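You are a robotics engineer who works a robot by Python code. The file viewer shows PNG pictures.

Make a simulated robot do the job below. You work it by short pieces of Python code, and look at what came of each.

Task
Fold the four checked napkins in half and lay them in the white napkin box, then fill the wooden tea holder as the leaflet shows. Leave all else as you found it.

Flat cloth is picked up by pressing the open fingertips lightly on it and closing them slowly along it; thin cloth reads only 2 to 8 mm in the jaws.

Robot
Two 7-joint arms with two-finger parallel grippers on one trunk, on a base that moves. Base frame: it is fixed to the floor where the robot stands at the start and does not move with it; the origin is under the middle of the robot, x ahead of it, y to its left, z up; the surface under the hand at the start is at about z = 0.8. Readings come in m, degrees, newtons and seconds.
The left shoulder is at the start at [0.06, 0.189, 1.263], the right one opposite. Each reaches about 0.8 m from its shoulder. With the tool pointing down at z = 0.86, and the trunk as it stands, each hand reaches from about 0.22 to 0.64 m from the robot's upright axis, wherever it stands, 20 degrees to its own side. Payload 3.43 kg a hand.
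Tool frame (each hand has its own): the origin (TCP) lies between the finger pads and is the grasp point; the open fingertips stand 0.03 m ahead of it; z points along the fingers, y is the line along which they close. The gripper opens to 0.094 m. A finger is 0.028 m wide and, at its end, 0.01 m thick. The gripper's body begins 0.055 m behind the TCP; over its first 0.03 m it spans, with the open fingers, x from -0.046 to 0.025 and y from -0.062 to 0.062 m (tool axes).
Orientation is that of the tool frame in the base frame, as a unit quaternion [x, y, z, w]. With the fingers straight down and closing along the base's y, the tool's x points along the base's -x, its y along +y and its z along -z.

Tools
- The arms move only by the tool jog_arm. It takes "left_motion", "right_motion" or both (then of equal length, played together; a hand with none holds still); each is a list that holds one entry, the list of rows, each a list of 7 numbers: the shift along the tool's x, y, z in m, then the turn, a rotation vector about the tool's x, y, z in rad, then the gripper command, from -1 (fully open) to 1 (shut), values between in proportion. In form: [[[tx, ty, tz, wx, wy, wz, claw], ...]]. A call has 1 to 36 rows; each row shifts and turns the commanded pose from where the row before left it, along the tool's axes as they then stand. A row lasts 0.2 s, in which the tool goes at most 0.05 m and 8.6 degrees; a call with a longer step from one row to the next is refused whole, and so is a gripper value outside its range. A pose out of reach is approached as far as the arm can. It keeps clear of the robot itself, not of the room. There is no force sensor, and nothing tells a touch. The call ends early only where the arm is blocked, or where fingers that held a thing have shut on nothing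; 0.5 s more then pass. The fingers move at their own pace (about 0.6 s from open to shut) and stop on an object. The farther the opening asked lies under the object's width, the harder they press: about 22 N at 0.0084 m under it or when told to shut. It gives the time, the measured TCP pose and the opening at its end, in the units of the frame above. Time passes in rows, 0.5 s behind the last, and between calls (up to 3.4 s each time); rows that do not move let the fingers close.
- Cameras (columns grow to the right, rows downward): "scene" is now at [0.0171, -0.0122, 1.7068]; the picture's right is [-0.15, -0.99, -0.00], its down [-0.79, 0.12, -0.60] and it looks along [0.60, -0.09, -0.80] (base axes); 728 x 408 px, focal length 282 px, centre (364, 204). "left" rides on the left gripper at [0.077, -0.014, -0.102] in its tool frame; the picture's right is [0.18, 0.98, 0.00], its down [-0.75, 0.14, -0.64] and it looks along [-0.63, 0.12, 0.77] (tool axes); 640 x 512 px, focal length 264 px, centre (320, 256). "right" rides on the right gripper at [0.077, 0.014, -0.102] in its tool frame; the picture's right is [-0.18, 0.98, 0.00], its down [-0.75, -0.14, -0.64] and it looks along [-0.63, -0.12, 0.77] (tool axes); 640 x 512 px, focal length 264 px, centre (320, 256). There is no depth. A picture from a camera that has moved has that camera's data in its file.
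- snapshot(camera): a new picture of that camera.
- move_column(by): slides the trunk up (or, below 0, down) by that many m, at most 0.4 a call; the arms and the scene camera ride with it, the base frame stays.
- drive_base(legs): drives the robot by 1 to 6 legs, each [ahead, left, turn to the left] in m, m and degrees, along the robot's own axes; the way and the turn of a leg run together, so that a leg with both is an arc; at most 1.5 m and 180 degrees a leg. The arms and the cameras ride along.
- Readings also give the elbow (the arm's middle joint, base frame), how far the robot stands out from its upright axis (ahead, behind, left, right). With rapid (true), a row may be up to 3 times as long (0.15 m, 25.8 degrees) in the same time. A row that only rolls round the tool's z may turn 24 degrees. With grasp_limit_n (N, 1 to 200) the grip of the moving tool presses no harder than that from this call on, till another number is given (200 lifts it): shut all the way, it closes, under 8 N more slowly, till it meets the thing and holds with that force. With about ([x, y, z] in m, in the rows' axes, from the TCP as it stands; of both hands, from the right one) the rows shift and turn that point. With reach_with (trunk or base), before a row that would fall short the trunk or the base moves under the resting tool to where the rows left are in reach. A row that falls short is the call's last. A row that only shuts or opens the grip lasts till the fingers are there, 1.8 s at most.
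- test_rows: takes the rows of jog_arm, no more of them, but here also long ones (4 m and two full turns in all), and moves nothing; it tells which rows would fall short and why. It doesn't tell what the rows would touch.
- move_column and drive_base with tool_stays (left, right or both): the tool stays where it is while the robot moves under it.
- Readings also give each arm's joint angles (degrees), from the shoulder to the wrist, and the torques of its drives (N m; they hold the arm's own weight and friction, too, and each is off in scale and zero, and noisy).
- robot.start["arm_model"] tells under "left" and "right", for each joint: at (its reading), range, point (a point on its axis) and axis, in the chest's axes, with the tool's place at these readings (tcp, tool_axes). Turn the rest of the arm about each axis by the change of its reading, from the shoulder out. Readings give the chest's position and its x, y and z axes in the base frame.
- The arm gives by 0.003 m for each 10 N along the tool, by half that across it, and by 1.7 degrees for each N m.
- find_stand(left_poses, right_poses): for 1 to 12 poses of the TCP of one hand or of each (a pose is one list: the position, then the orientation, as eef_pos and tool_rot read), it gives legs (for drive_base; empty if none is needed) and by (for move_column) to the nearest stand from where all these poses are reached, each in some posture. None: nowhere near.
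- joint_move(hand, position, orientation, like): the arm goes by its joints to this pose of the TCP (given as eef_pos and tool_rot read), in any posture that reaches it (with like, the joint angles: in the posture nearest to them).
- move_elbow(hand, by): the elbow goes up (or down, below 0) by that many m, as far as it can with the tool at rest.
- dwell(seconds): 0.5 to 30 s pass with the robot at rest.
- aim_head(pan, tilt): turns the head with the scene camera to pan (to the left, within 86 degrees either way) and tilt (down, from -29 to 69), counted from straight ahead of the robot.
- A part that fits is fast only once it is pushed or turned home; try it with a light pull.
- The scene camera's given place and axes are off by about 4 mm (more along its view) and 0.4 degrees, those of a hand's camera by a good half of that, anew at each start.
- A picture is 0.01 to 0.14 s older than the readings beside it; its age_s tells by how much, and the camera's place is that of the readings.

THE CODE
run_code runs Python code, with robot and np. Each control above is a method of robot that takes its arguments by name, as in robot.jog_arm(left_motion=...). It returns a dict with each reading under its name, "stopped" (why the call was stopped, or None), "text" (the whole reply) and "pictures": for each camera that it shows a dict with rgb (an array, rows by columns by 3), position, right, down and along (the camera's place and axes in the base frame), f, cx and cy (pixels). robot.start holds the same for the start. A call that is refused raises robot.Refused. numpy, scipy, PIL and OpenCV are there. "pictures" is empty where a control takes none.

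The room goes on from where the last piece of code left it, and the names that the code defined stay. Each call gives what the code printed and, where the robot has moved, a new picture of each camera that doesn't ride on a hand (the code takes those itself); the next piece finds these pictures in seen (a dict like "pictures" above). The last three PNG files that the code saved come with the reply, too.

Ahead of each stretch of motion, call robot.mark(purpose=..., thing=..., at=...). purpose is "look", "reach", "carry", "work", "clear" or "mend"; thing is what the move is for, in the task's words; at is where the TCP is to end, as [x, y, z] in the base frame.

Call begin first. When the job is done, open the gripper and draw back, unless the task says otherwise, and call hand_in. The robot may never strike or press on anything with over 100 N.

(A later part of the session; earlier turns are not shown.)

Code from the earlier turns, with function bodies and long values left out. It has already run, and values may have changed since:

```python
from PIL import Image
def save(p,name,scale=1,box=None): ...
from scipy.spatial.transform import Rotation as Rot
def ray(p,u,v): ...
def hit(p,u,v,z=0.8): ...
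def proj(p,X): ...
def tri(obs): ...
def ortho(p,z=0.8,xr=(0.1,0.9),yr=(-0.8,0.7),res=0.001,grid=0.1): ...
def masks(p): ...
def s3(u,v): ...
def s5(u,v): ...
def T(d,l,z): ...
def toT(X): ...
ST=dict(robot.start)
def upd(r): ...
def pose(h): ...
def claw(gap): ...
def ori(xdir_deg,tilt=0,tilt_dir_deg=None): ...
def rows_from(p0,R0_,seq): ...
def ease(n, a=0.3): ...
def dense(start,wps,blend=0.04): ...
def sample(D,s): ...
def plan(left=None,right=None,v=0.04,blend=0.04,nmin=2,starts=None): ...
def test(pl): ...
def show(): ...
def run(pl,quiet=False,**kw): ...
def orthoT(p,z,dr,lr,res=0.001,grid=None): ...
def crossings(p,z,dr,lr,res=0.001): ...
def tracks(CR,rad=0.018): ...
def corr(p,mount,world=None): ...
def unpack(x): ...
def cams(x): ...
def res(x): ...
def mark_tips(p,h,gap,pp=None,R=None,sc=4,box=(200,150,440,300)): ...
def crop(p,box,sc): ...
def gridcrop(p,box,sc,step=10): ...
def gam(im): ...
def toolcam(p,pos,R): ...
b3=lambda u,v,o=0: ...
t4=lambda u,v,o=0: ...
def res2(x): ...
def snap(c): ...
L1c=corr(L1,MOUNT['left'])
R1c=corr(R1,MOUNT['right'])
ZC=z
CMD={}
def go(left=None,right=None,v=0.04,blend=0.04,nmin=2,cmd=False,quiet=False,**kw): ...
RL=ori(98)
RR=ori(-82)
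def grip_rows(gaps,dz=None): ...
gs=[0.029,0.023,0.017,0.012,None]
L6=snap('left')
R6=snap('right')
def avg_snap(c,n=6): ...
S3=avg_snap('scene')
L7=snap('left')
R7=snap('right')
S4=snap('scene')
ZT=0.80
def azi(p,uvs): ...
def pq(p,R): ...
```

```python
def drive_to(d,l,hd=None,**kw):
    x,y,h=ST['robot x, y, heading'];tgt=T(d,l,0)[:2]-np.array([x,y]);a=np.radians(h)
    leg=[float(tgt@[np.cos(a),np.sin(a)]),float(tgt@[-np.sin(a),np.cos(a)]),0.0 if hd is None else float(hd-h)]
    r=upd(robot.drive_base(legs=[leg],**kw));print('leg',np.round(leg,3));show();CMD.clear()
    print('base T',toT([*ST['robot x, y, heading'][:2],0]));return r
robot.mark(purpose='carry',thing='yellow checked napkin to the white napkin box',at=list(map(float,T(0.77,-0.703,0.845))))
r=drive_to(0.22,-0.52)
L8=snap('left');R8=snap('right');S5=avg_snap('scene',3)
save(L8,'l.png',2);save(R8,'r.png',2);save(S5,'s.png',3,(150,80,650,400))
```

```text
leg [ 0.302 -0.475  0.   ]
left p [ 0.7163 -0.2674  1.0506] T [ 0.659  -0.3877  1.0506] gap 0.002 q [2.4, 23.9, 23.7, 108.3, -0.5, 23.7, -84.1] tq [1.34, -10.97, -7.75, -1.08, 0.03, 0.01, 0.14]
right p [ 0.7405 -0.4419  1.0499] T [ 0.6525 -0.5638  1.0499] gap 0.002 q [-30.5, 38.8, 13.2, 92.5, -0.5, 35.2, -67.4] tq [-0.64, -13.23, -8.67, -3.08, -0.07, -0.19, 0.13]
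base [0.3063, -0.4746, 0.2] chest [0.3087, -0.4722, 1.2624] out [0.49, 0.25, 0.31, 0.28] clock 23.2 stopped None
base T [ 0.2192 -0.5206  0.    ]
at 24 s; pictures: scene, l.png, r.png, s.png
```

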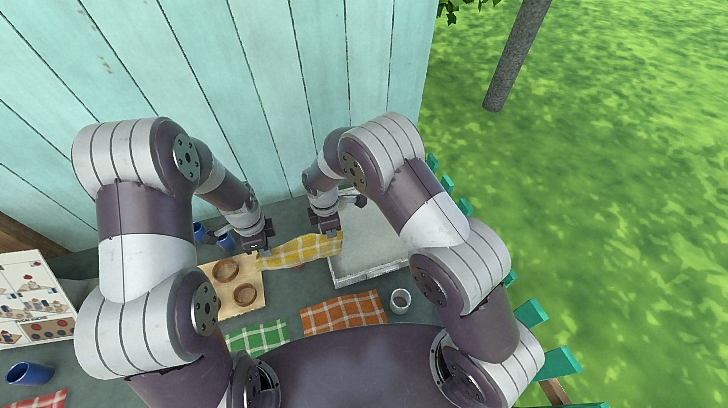

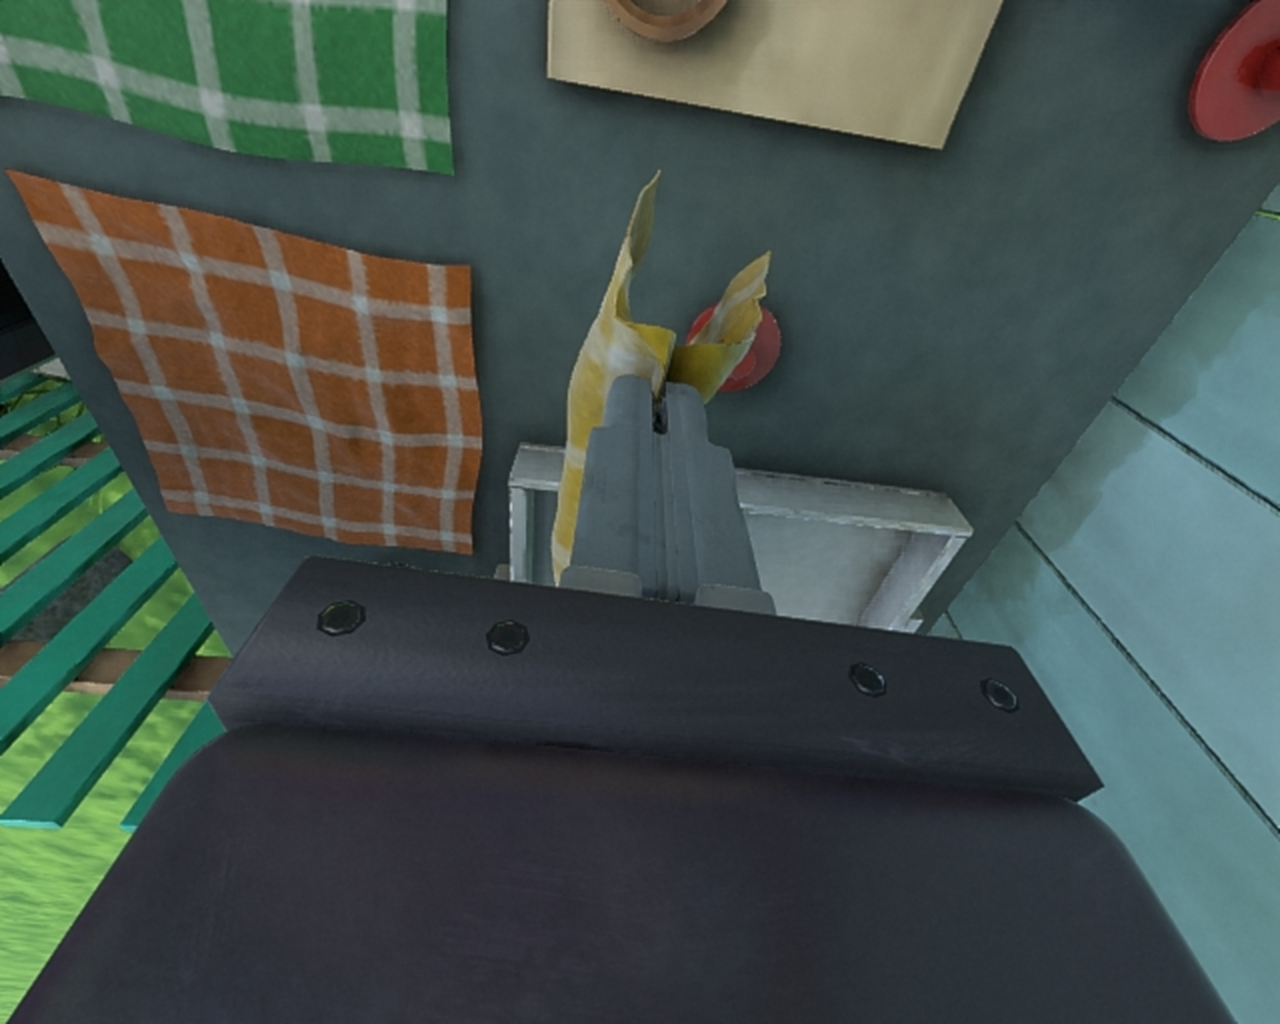

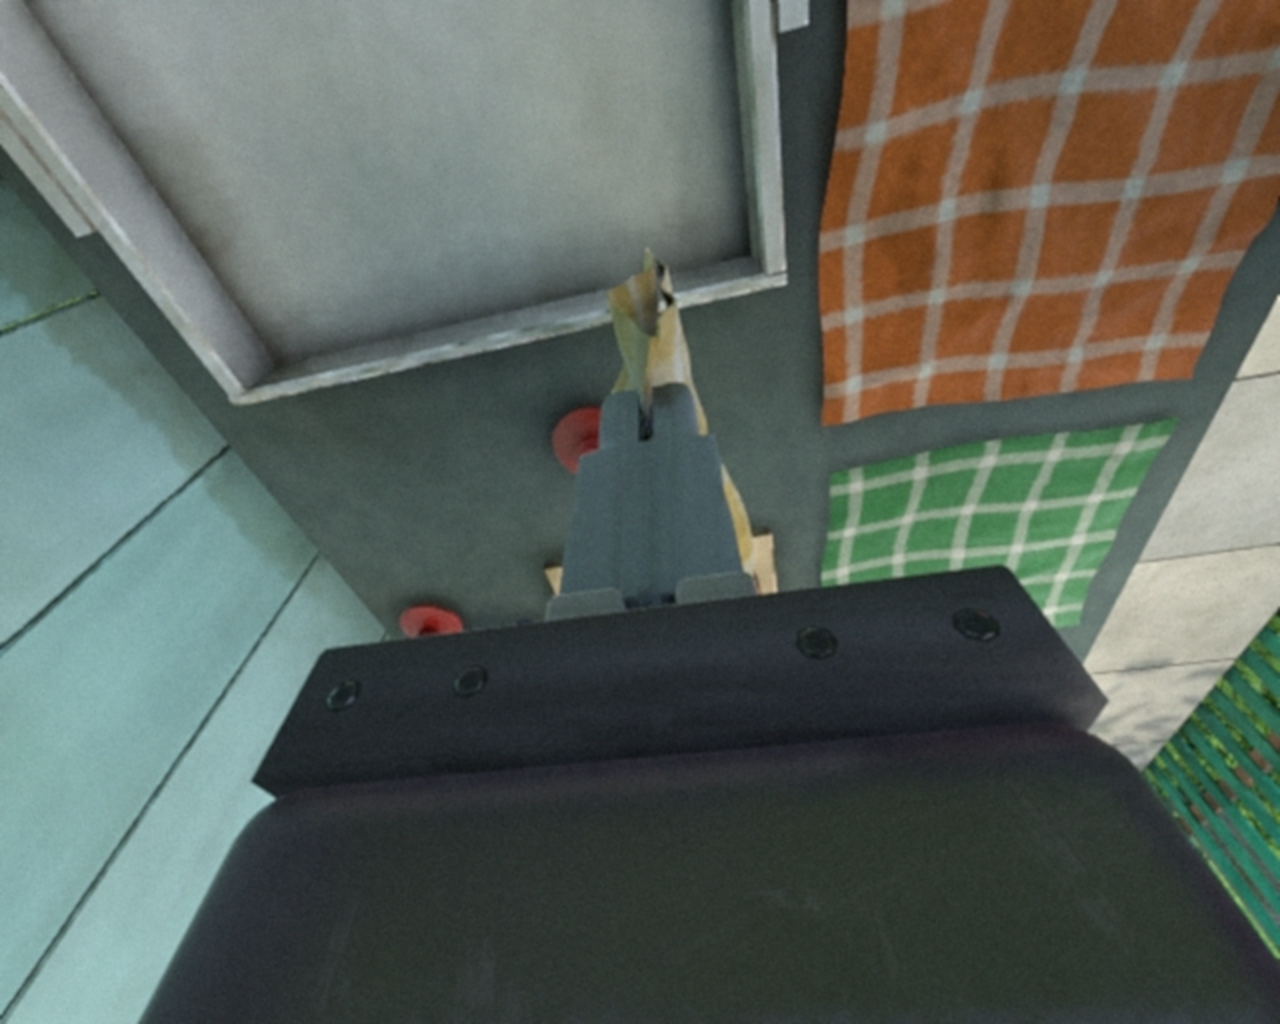

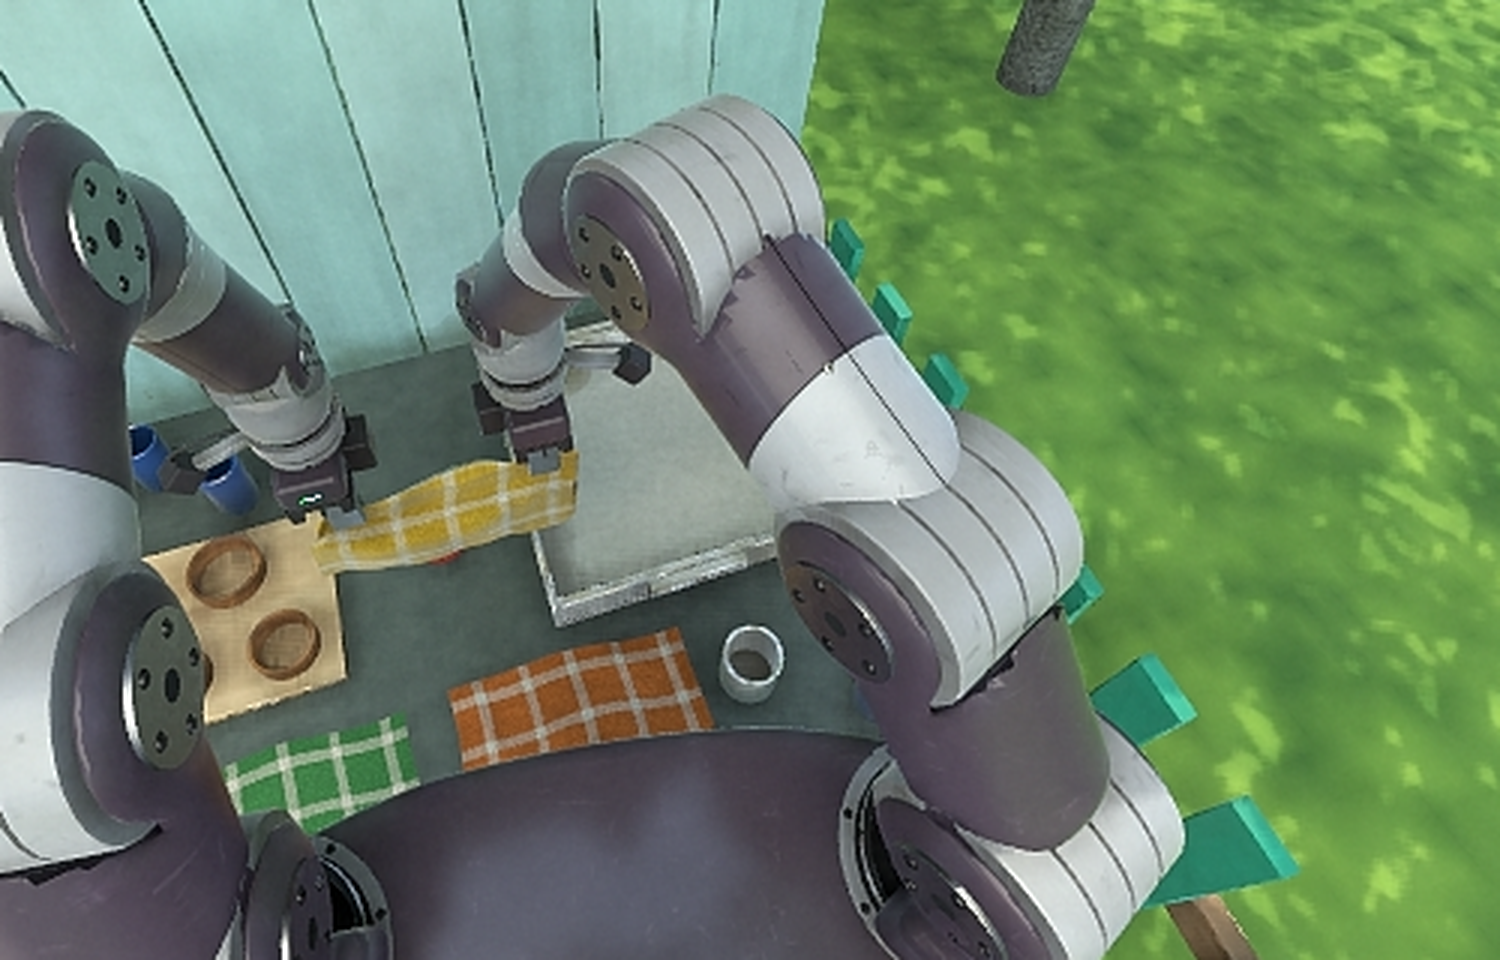

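```python
def triT(obs):
    X,r=tri(obs);return toT(X).round(4),[list(map(float,e)) for e in r]
print('rim NL',triT([(L8,509/2,486/2),(R8,787/2,286/2)]),triT([(L8,509/2,486/2),(R8,787/2,286/2),(S3,447.5,191.3)]))
print('rim FL',triT([(L8,972/2,533/2),(R8,231/2,403/2)]))
print('bot NL',toT(hit(L8,521/2,444/2,0.80)),'bot FL',toT(hit(L8,945/2,493/2,0.80)))
print('inner rim',toT(hit(R8,768/2,273/2,0.85)),toT(hit(R8,245/2,390/2,0.85)))
for z in(0.80,0.805,0.81): print(z,toT(hit(R8,750/2,255/2,z)),toT(hit(R8,277/2,360/2,z)),toT(hit(R8,20/2,0,z)))
Image.fromarray(np.hstack([orthoT(p,ZC,(0.25,1.0),(-0.9,-0.15),grid=0.05) for p in(L8,R8)])).save('a.png')
save(S5,'s.png',10,(235,205,365,285))
def tipose(d,l,z,az,tilt):
    R=ori(az,tilt,10);return (T(d,l,z)-0.03*R.apply([0,0,1]),R)
def both(path,lc=-0.703,hw=0.0885,dd=0.003):
    return dict(left=[(*tipose(d+dd,lc+hw,z,100,t),g) for d,z,t,g in path],right=[(*tipose(d-dd,lc-hw,z,-80,t),g) for d,z,t,g in path])
F=0.808
path=[(0.83,1.0,25,None),(0.89,F+0.135,40,None),(0.89,F+0.10,42,None),(0.855,F+0.076,45,None),(0.818,F+0.046,45,None),(0.785,F+0.018,45,None)]
test(plan(**both(path)))
```

```text
rim NL (array([ 0.586 , -0.5411,  0.8619]), [[-2.6, -0.0], [-3.4, 0.5]]) (array([ 0.5848, -0.5407,  0.8583]), [[-3.0, -1.9], [-3.0, -0.4], [0.2, -0.6]])
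rim FL (array([ 0.932 , -0.5391,  0.8528]), [[-2.2, -1.2], [-2.7, 1.2]])
bot NL [ 0.5873 -0.5465  0.8   ] bot FL [ 0.9408 -0.5426  0.8   ]
inner rim [ 0.59   -0.5458  0.85  ] [ 0.9151 -0.5451  0.85  ]
0.8 [ 0.5921 -0.5429  0.8   ] [ 0.9229 -0.5445  0.8   ] [ 0.927 -0.732  0.8  ]
0.805 [ 0.5928 -0.5443  0.805 ] [ 0.9189 -0.5459  0.805 ] [ 0.9229 -0.7307  0.805 ]
0.81 [ 0.5934 -0.5457  0.81  ] [ 0.9149 -0.5473  0.81  ] [ 0.9188 -0.7295  0.81  ]
18 rows: right hand would fall short: row 14, 15, 16, 17 (row 14: joint 4, 7 at its end (1 is at the shoulder); short by 0.006 m and 1.0 degrees; another posture of the arm reaches the last pose; with reach_with the robot looks for a place from which the rows are in reach)
at 24 s; pictures: scene, a.png, s.png
```

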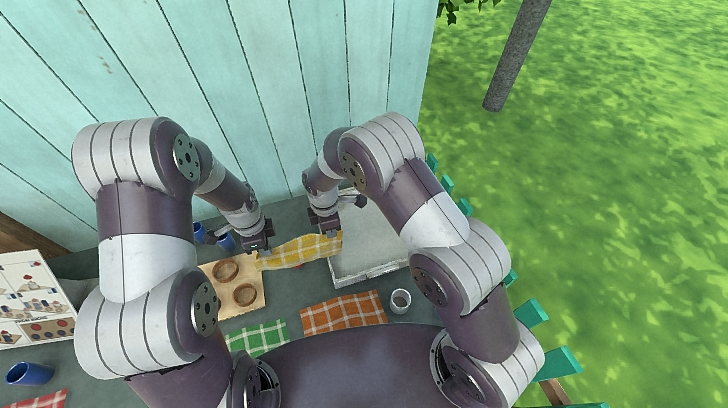

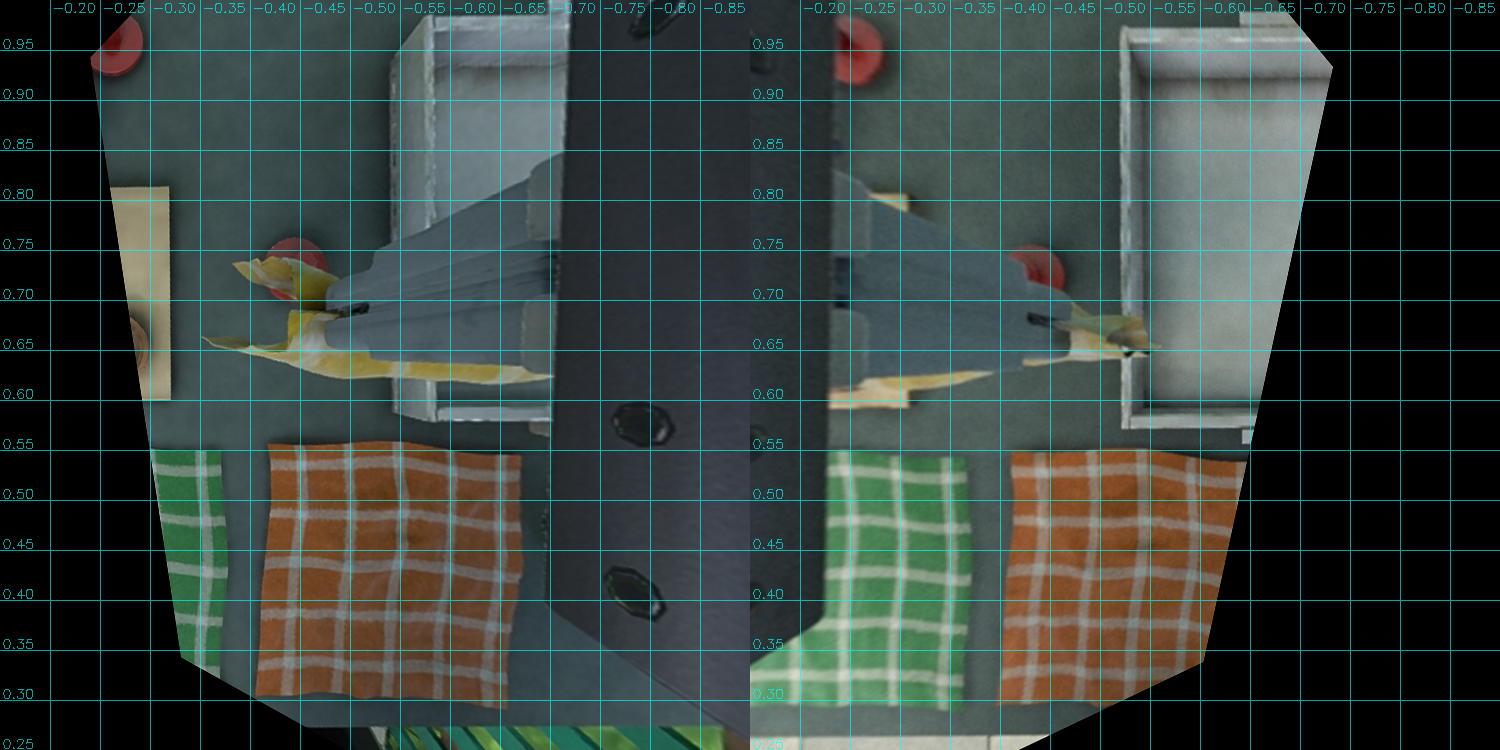

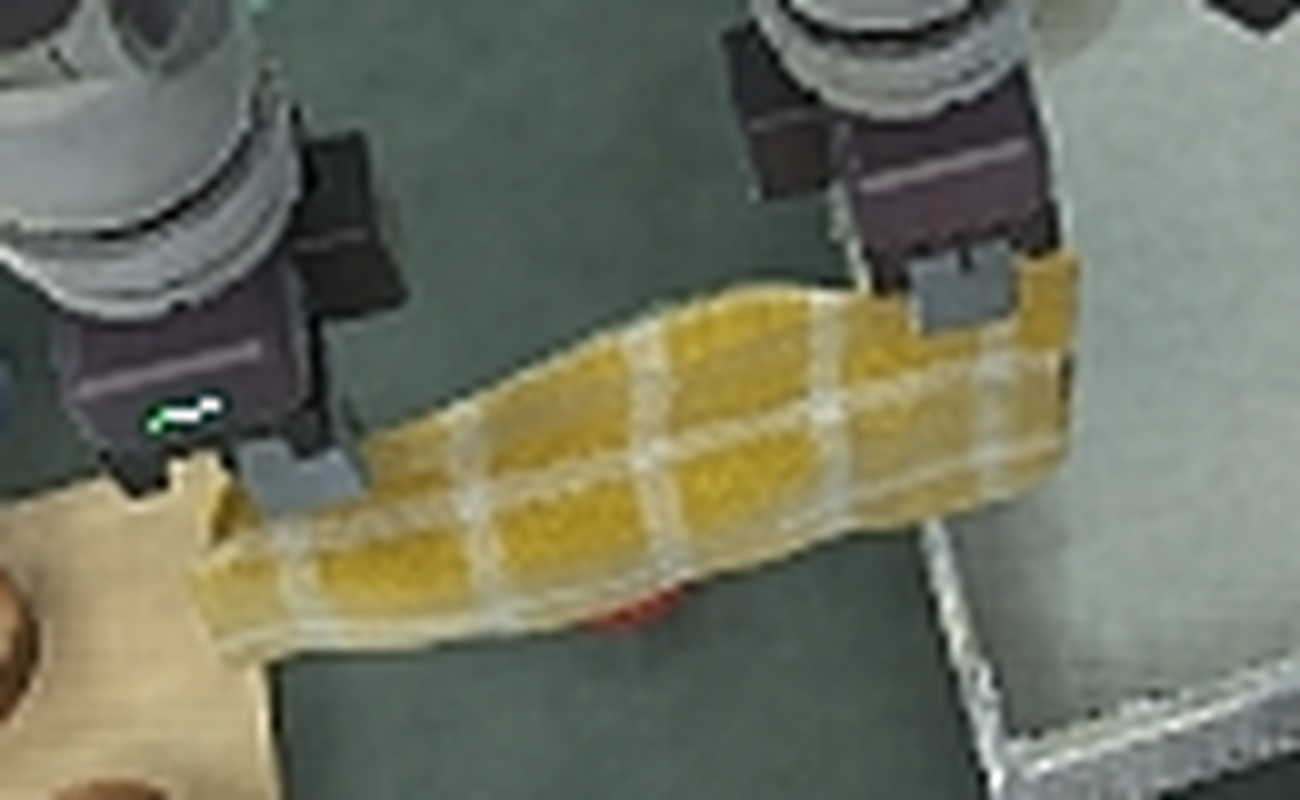

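```python
AM=robot.start['arm_model']
def fk(h,q,chest=None):
    m=AM[h];dq=np.radians(np.array(q)-np.array(m['at']));R=np.eye(3);t=np.zeros(3);pts=[]
    for i in range(7):
        a=np.array(m['axis'][i]);a=a/np.linalg.norm(a);p=np.array(m['point'][i]);pts.append(R@p+t)
        Ri=Rot.from_rotvec(a*dq[i]).as_matrix();t=R@(p-Ri@p)+t;R=R@Ri
    pos=R@np.array(m['tcp'])+t;A=R@np.array(m['tool_axes']).T
    cp,cA=chest or (np.array(ST['chest position']),np.array(ST['chest axes']).T)
    return cA@pos+cp,Rot.from_matrix(cA@A),[cA@p+cp for p in pts]
for h in('left','right'):
    p,R,_=fk(h,ST[h+'_joint angles']);print(p-pose(h)[0],np.degrees((R*pose(h)[1].inv()).magnitude()))
def shoulder(h): return fk(h,ST[h+'_joint angles'])[2][1]
def plane_az(h,P): s=shoulder(h);return float(np.degrees(np.arctan2(P[1]-s[1],P[0]-s[0])))
def tipose(d,l,z,az,tilt,tdir=10):
    R=ori(az,tilt,tdir);return (T(d,l,z)-0.03*R.apply([0,0,1]),R)
def both(path,lc=-0.703,hw=0.0885,dd=0.003,inplane=False):
    return dict(left=[(*tipose(d+dd,lc+hw,z,100,t),g) for d,z,t,g in path],right=[(*tipose(d-dd,lc-hw,z,-80,t,plane_az('right',T(d,lc-hw,0)) if inplane else 10),g) for d,z,t,g in path])
print(plane_az('right',T(0.89,-0.79,0)),plane_az('right',T(0.785,-0.79,0)),plane_az('left',T(0.785,-0.615,0)))
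for t in(30,35,40,45):
  for ip in(False,True):
    path=[(0.83,1.0,20,None),(0.885,F+0.135,t,None),(0.885,F+0.10,t,None),(0.853,F+0.076,t,None),(0.818,F+0.046,t,None),(0.785,F+0.018,t,None),(0.74,F+0.07,t,None)]
    print(t,ip);test(plan(**both(path,inplane=ip)))
```

```text
[-0.002   0.0006  0.0007] 0.1362346195761199
[-0.0011  0.0006  0.0017] 0.2097996126875096
3.2547106774801464 1.954890081736316 -19.98132479373009
30 False
19 rows: every row is in reach
30 True
19 rows: every row is in reach
35 False
20 rows: right hand would fall short: row 19 (row 19: joint 3, 7 at its end (1 is at the shoulder); short by 0.016 m and 0.0 degrees; another posture of the arm reaches the last pose; with reach_with the robot looks for a place from which the rows are in reach)
35 True
20 rows: every row is in reach
40 False
21 rows: right hand would fall short: row 17, 19 (row 17: joint 4, 7 at its end (1 is at the shoulder); short by 0.02 m and 1.0 degrees; another posture of the arm reaches the last pose; with reach_with the robot looks for a place from which the rows are in reach)
40 True
21 rows: every row is in reach
45 False
22 rows: right hand would fall short: row 16, 17, 18, 20 (row 16: joint 4, 7 at its end (1 is at the shoulder); short by 0.022 m and 1.0 degrees; another posture of the arm reaches the last pose; with reach_with the robot looks for a place from which the rows are in reach)
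45 True
22 rows: every row is in reach
at 24 s; pictures: scene
```

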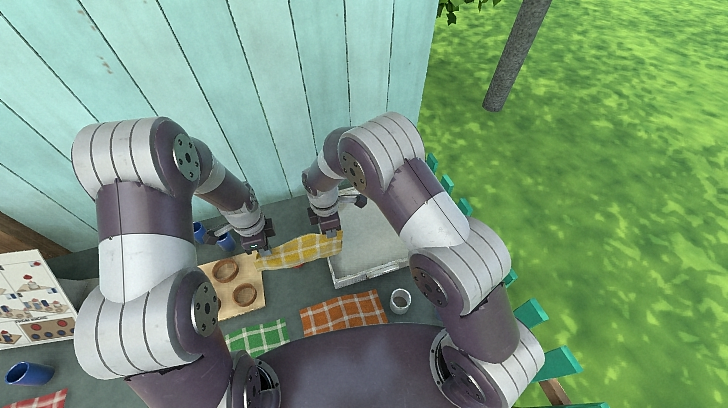

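```python
path=[(0.80,1.01,20,None),(0.865,F+0.145,40,None)]
go(**both(path,inplane=True),v=0.04)
L9=snap('left');R9=snap('right');S6=avg_snap('scene',3)
save(L9,'l.png',2,(0,0,640,400));save(R9,'r.png',2,(0,0,640,400));save(S6,'s.png',6,(260,130,480,310))
```

```text
left p [ 0.9421 -0.4571  0.9753] T [ 0.8484 -0.6137  0.9753] gap 0.002 q [-23.8, 52.2, 40.9, 46.1, -75.0, 21.5, 11.2] tq [1.35, -16.34, -10.56, -3.45, -0.18, 0.3, 0.12]
right p [ 0.9673 -0.63    0.9764] T [ 0.8432 -0.7884  0.9764] gap 0.002 q [-3.0, 58.6, 17.6, 72.7, 0.5, -9.1, -97.4] tq [0.15, -15.5, -10.15, -4.21, -0.04, -1.01, 0.16]
base [0.3063, -0.4746, 0.2] chest [0.3093, -0.4734, 1.2622] out [0.69, 0.25, 0.28, 0.27] clock 27.3 stopped None
left err mm [-0.4  0.7 -0.7] deg [-0.35  0.22  0.15]
right err mm [0.2 0.7 0.4] deg [ 0.22 -0.03 -0.08]
at 28 s; pictures: scene, l.png, r.png, s.png
```

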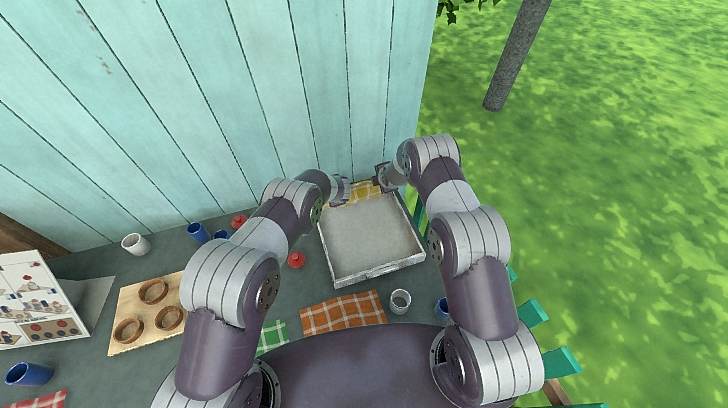

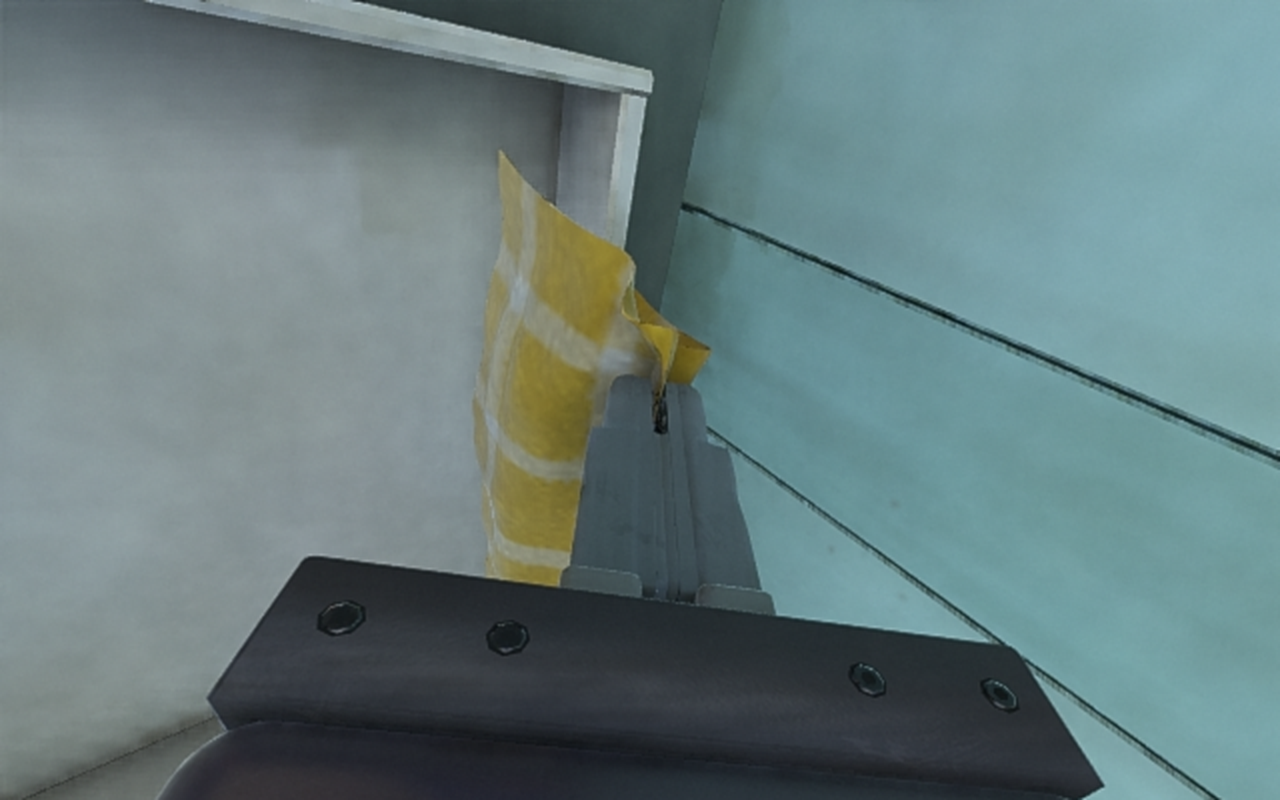

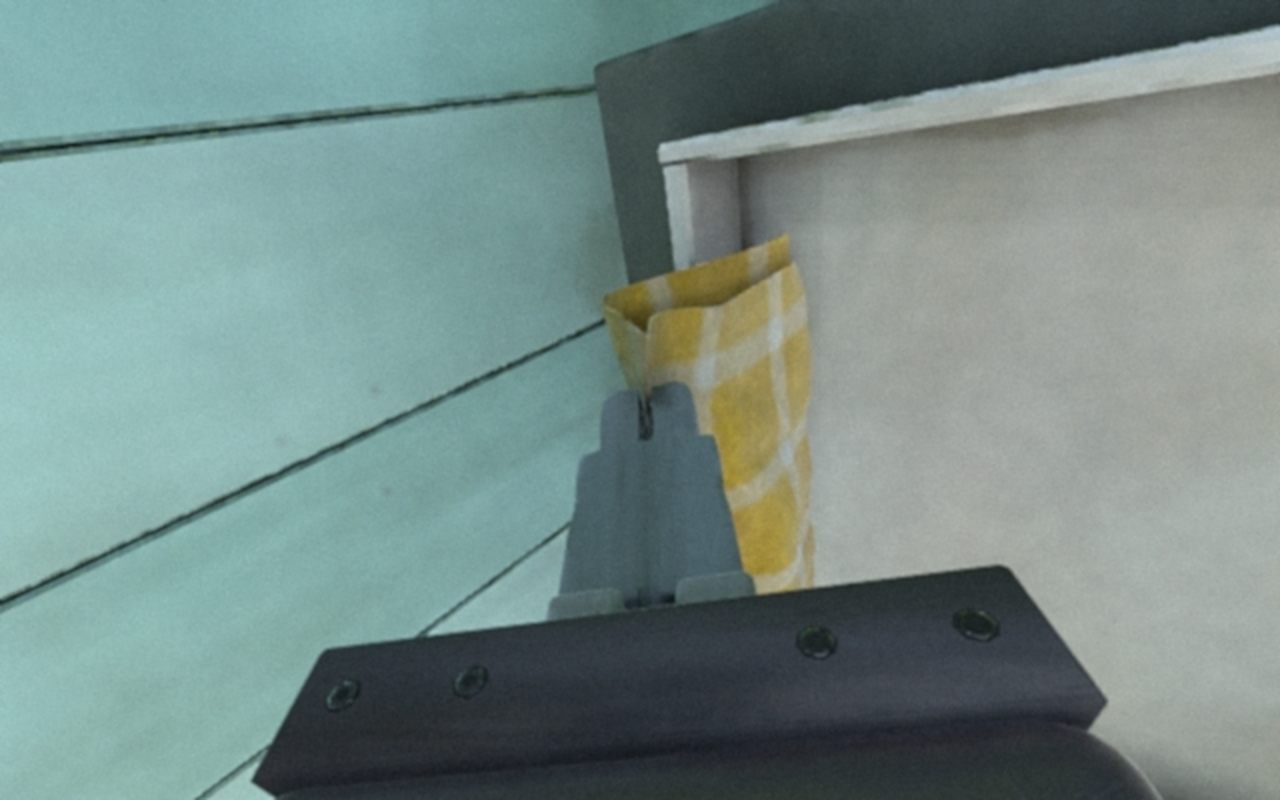

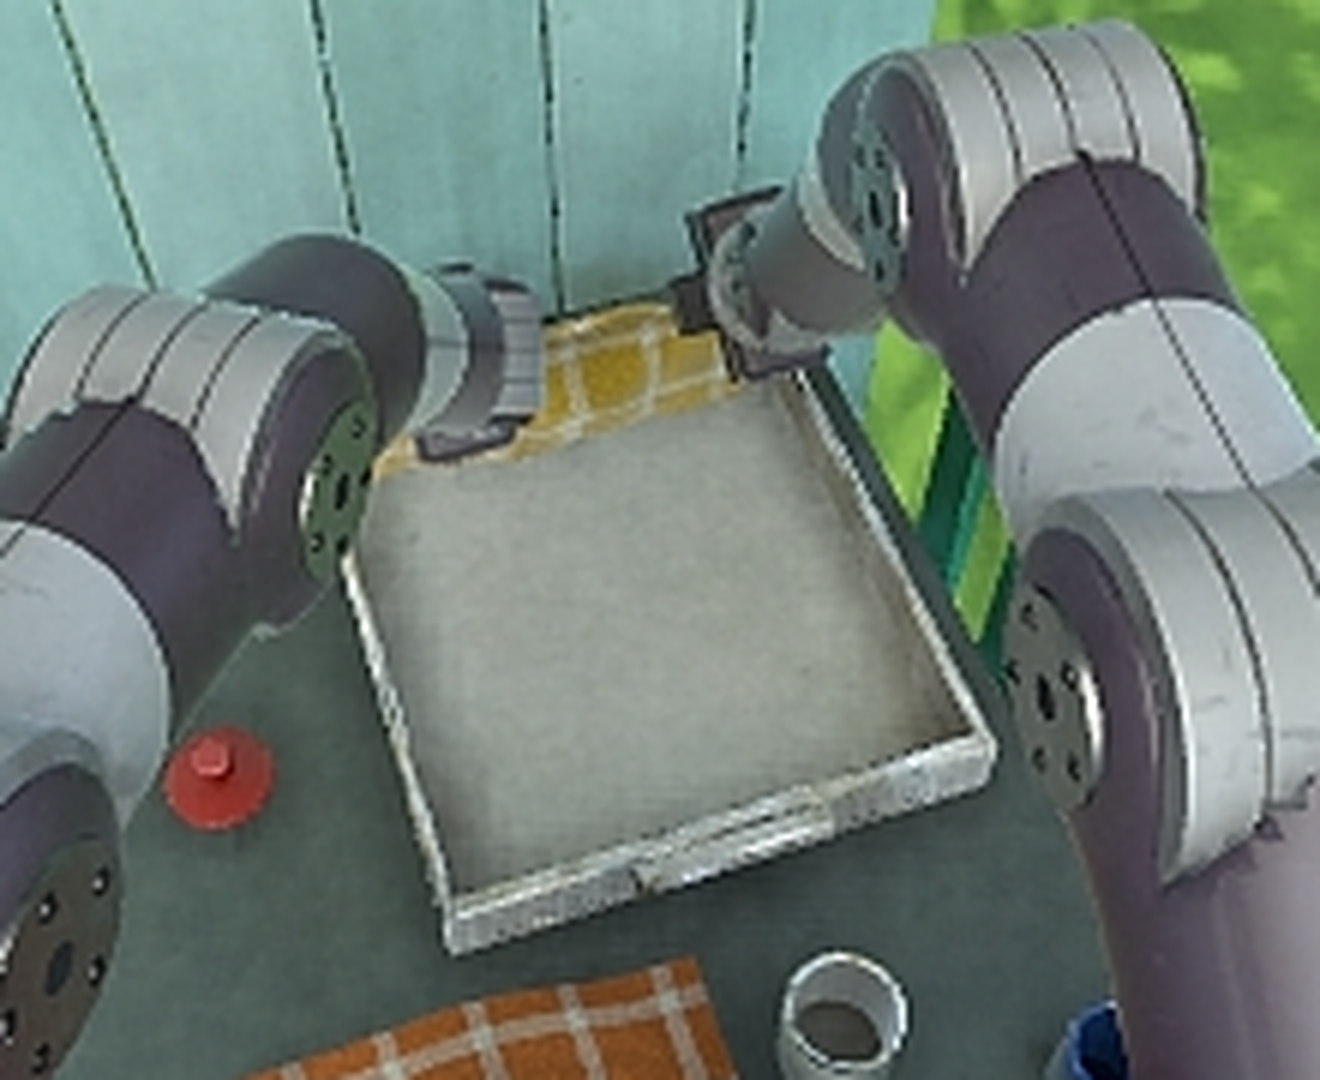

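```python
print('L rim',[toT(hit(L9,u/2,v/2,0.85)) for u,v in[(653,72),(620,93),(150,2)]],'R rim',[toT(hit(R9,u/2,v/2,0.85)) for u,v in[(659,146),(688,165),(1279,72)]])
print('FL rim tri',triT([(L9,653/2,72/2),(L8,972/2,533/2)]))
for z in(0.80,0.805,0.81,0.815): print(z,toT(hit(L9,562/2,110/2,z)),toT(hit(R9,739/2,190/2,z)),toT(hit(L9,100/2,762/2,z)))
for z in(0.84,0.85,0.86): print('cloth',z,toT(hit(L9,250,75,z)),toT(hit(R9,787/2,236/2,z)),toT(hit(R9,795/2,263/2,z)), toT(hit(S6,260+372/6,130+478/6,z)),toT(hit(S6,260+735/6,130+392/6,z)))
```

```text
L rim [array([ 0.9362, -0.5385,  0.85  ]), array([ 0.9223, -0.5465,  0.85  ]), array([ 0.7904, -0.5479,  0.85  ])] R rim [array([ 0.9331, -0.8554,  0.85  ]), array([ 0.9194, -0.8475,  0.85  ]), array([ 0.7588, -0.8489,  0.85  ])]
FL rim tri (array([ 0.9326, -0.5384,  0.8556]), [[1.3, 0.1], [-0.7, -0.3]])
0.8 [ 0.9312 -0.5585  0.8   ] [ 0.9276 -0.8315  0.8   ] [ 0.6783 -0.8664  0.8   ]
0.805 [ 0.9279 -0.5581  0.805 ] [ 0.9244 -0.832   0.805 ] [ 0.6802 -0.8596  0.805 ]
0.81 [ 0.9246 -0.5576  0.81  ] [ 0.9213 -0.8326  0.81  ] [ 0.6822 -0.8528  0.81  ]
0.815 [ 0.9213 -0.5572  0.815 ] [ 0.9182 -0.8331  0.815 ] [ 0.6841 -0.8461  0.815 ]
cloth 0.84 [ 0.8804 -0.5695  0.84  ] [ 0.8812 -0.8183  0.84  ] [ 0.8777 -0.8082  0.84  ] [ 0.8838 -0.5712  0.84  ] [ 0.8771 -0.814   0.84  ]
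cloth 0.85 [ 0.875 -0.568  0.85 ] [ 0.876  -0.8202  0.85  ] [ 0.8725 -0.8106  0.85  ] [ 0.8763 -0.5707  0.85  ] [ 0.8697 -0.8108  0.85  ]
cloth 0.86 [ 0.8697 -0.5665  0.86  ] [ 0.8707 -0.8221  0.86  ] [ 0.8674 -0.8129  0.86  ] [ 0.8688 -0.5702  0.86  ] [ 0.8622 -0.8075  0.86  ]
at 28 s; pictures: none, as the robot has not moved
```

```python
F=0.810
path=[(0.895,F+0.112,40,None),(0.86,F+0.078,42,None),(0.82,F+0.046,44,None),(0.783,F+0.020,45,None)]
go(**both(path,lc=-0.706,inplane=True),v=0.02,blend=0.015,cmd=True)
La=snap('left');Ra=snap('right');S7=avg_snap('scene',3)
save(La,'l.png',2,(0,0,640,400));save(Ra,'r.png',2,(0,0,640,400));save(S7,'s.png',6,(260,130,480,310))
```

```text
left p [ 0.8594 -0.4751  0.8508] T [ 0.7638 -0.6171  0.8508] gap 0.002 q [-31.8, 62.0, 68.4, 18.0, -100.0, 28.5, 43.6] tq [0.93, -13.84, -7.93, -2.65, -0.26, 0.77, 0.09]
right p [ 0.8851 -0.6469  0.8516] T [ 0.7593 -0.7908  0.8516] gap 0.002 q [-1.6, 69.3, 29.3, 73.4, 0.0, -37.0, -98.3] tq [-0.13, -14.73, -8.07, -2.44, 0.03, -0.95, 0.04]
base [0.3063, -0.4746, 0.2] chest [0.3089, -0.4735, 1.2634] out [0.61, 0.25, 0.28, 0.28] clock 30.6 stopped None
left err mm [-1.   0.2 -0.4] deg [-0.09 -0.06 -0.03]
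right err mm [0.2 0.7 0.4] deg [0.15 0.19 0.07]
at 31 s; pictures: scene, l.png, r.png, s.png
```

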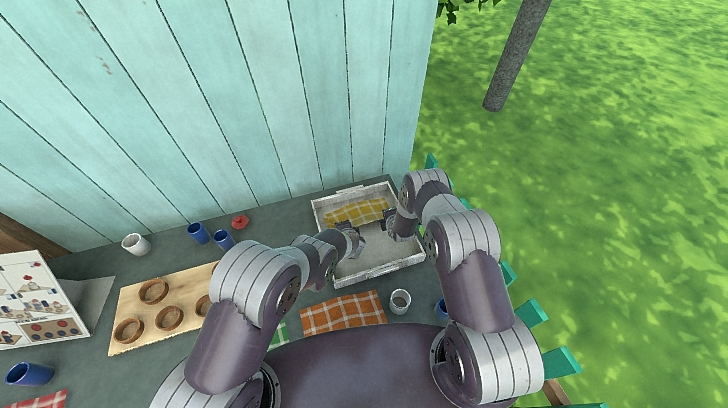

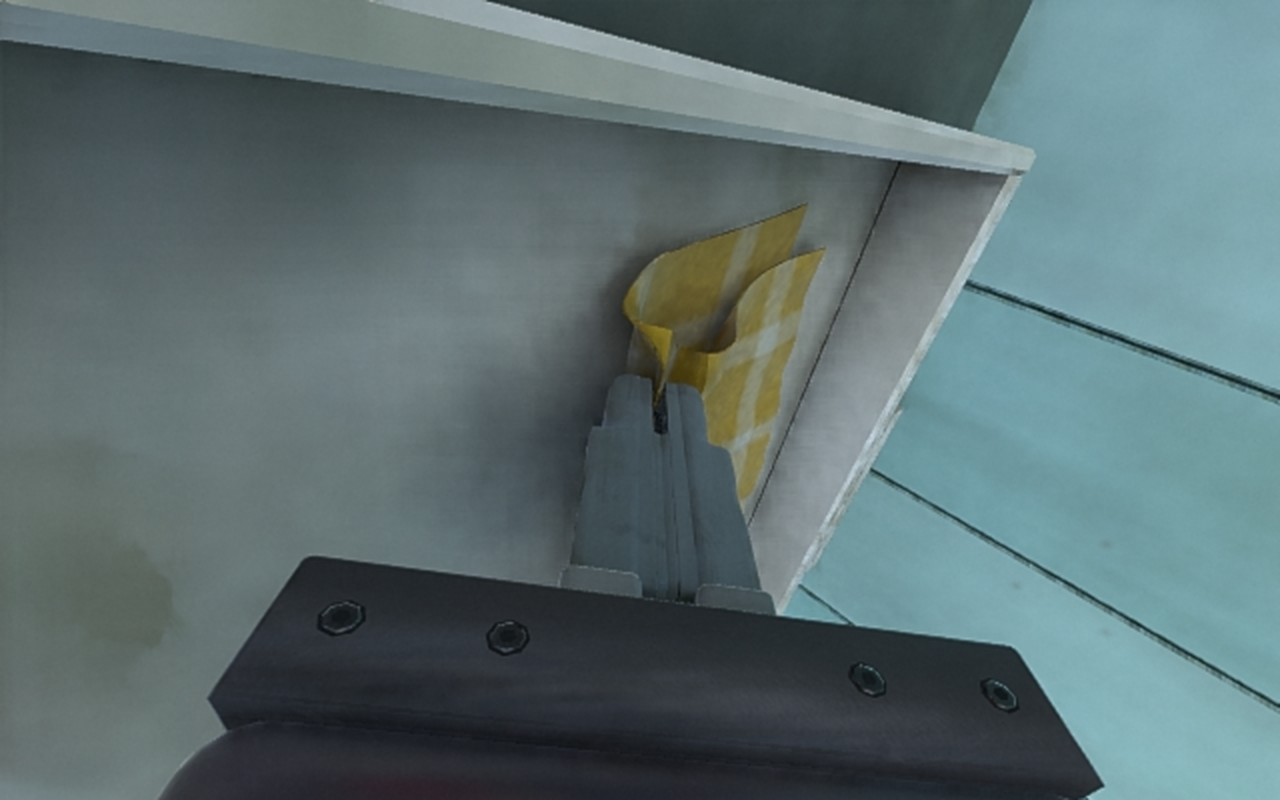

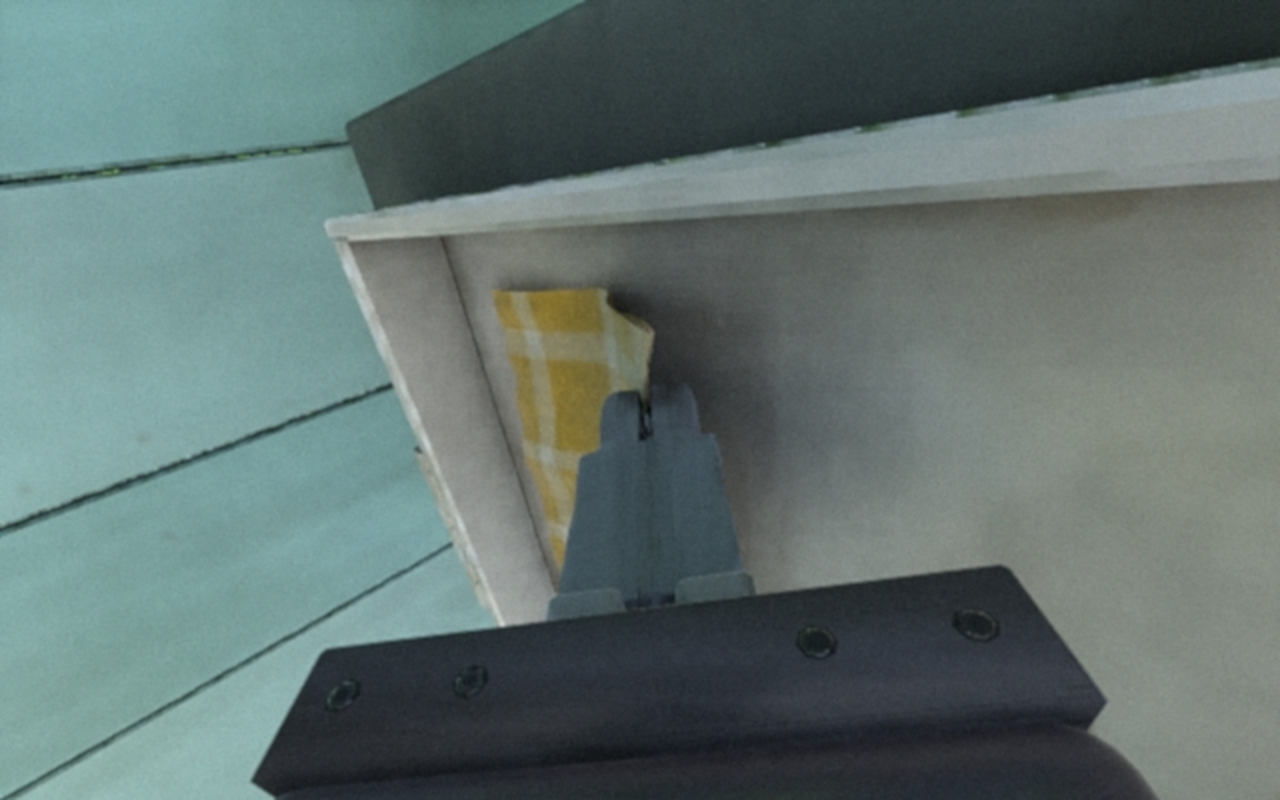

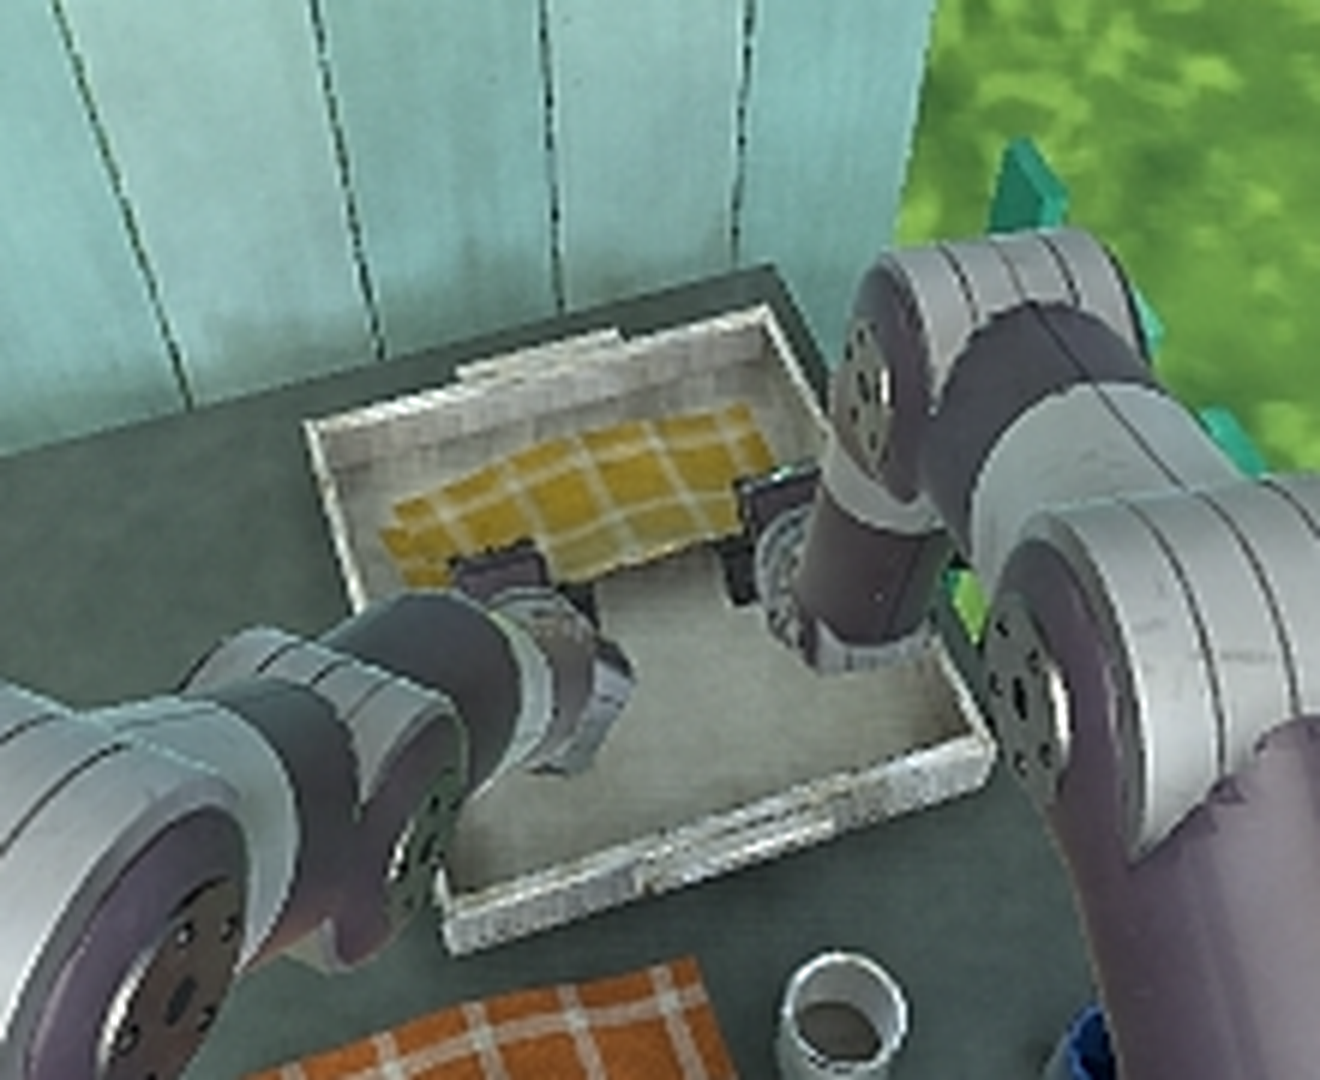

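```python
robot.mark(purpose='clear',thing='yellow checked napkin',at=list(map(float,T(0.68,-0.706,0.96))))
run({'left':grip_rows([0.022]),'right':grip_rows([0.022])},quiet=True)
g=claw(0.022)
path=[(0.74,F+0.045,45,g),(0.70,F+0.13,30,claw(0.05))]
go(**both(path,lc=-0.706,inplane=True),v=0.03,blend=0.02,cmd=True)
La=snap('left');Ra=snap('right');S7=avg_snap('scene',3)
save(La,'l.png',2,(0,0,640,400));save(Ra,'r.png',2,(0,0,640,400));save(S7,'s.png',6,(260,130,480,310))
```

```text
left p [ 0.7841 -0.4874  0.966 ] T [ 0.6876 -0.6162  0.966 ] gap 0.05 q [-35.0, 24.8, 68.3, 58.0, -73.5, 21.3, 23.0] tq [1.5, -11.93, -9.89, -2.01, -0.03, 0.33, 0.15]
right p [ 0.8087 -0.6604  0.9662] T [ 0.6817 -0.7908  0.9662] gap 0.05 q [-0.2, 39.3, 31.3, 100.5, 0.5, -21.3, -100.3] tq [-0.2, -11.69, -7.66, -2.03, -0.03, -0.78, 0.05]
base [0.3063, -0.4746, 0.2] chest [0.3084, -0.4735, 1.2634] out [0.55, 0.25, 0.28, 0.29] clock 33.1 stopped None
left err mm [-0.7  1.2  0. ] deg [-0.27  0.03 -0.24]
right err mm [-0.7  1.   0.2] deg [-0.06  0.05 -0.02]
at 33 s; pictures: scene, l.png, r.png, s.png
```

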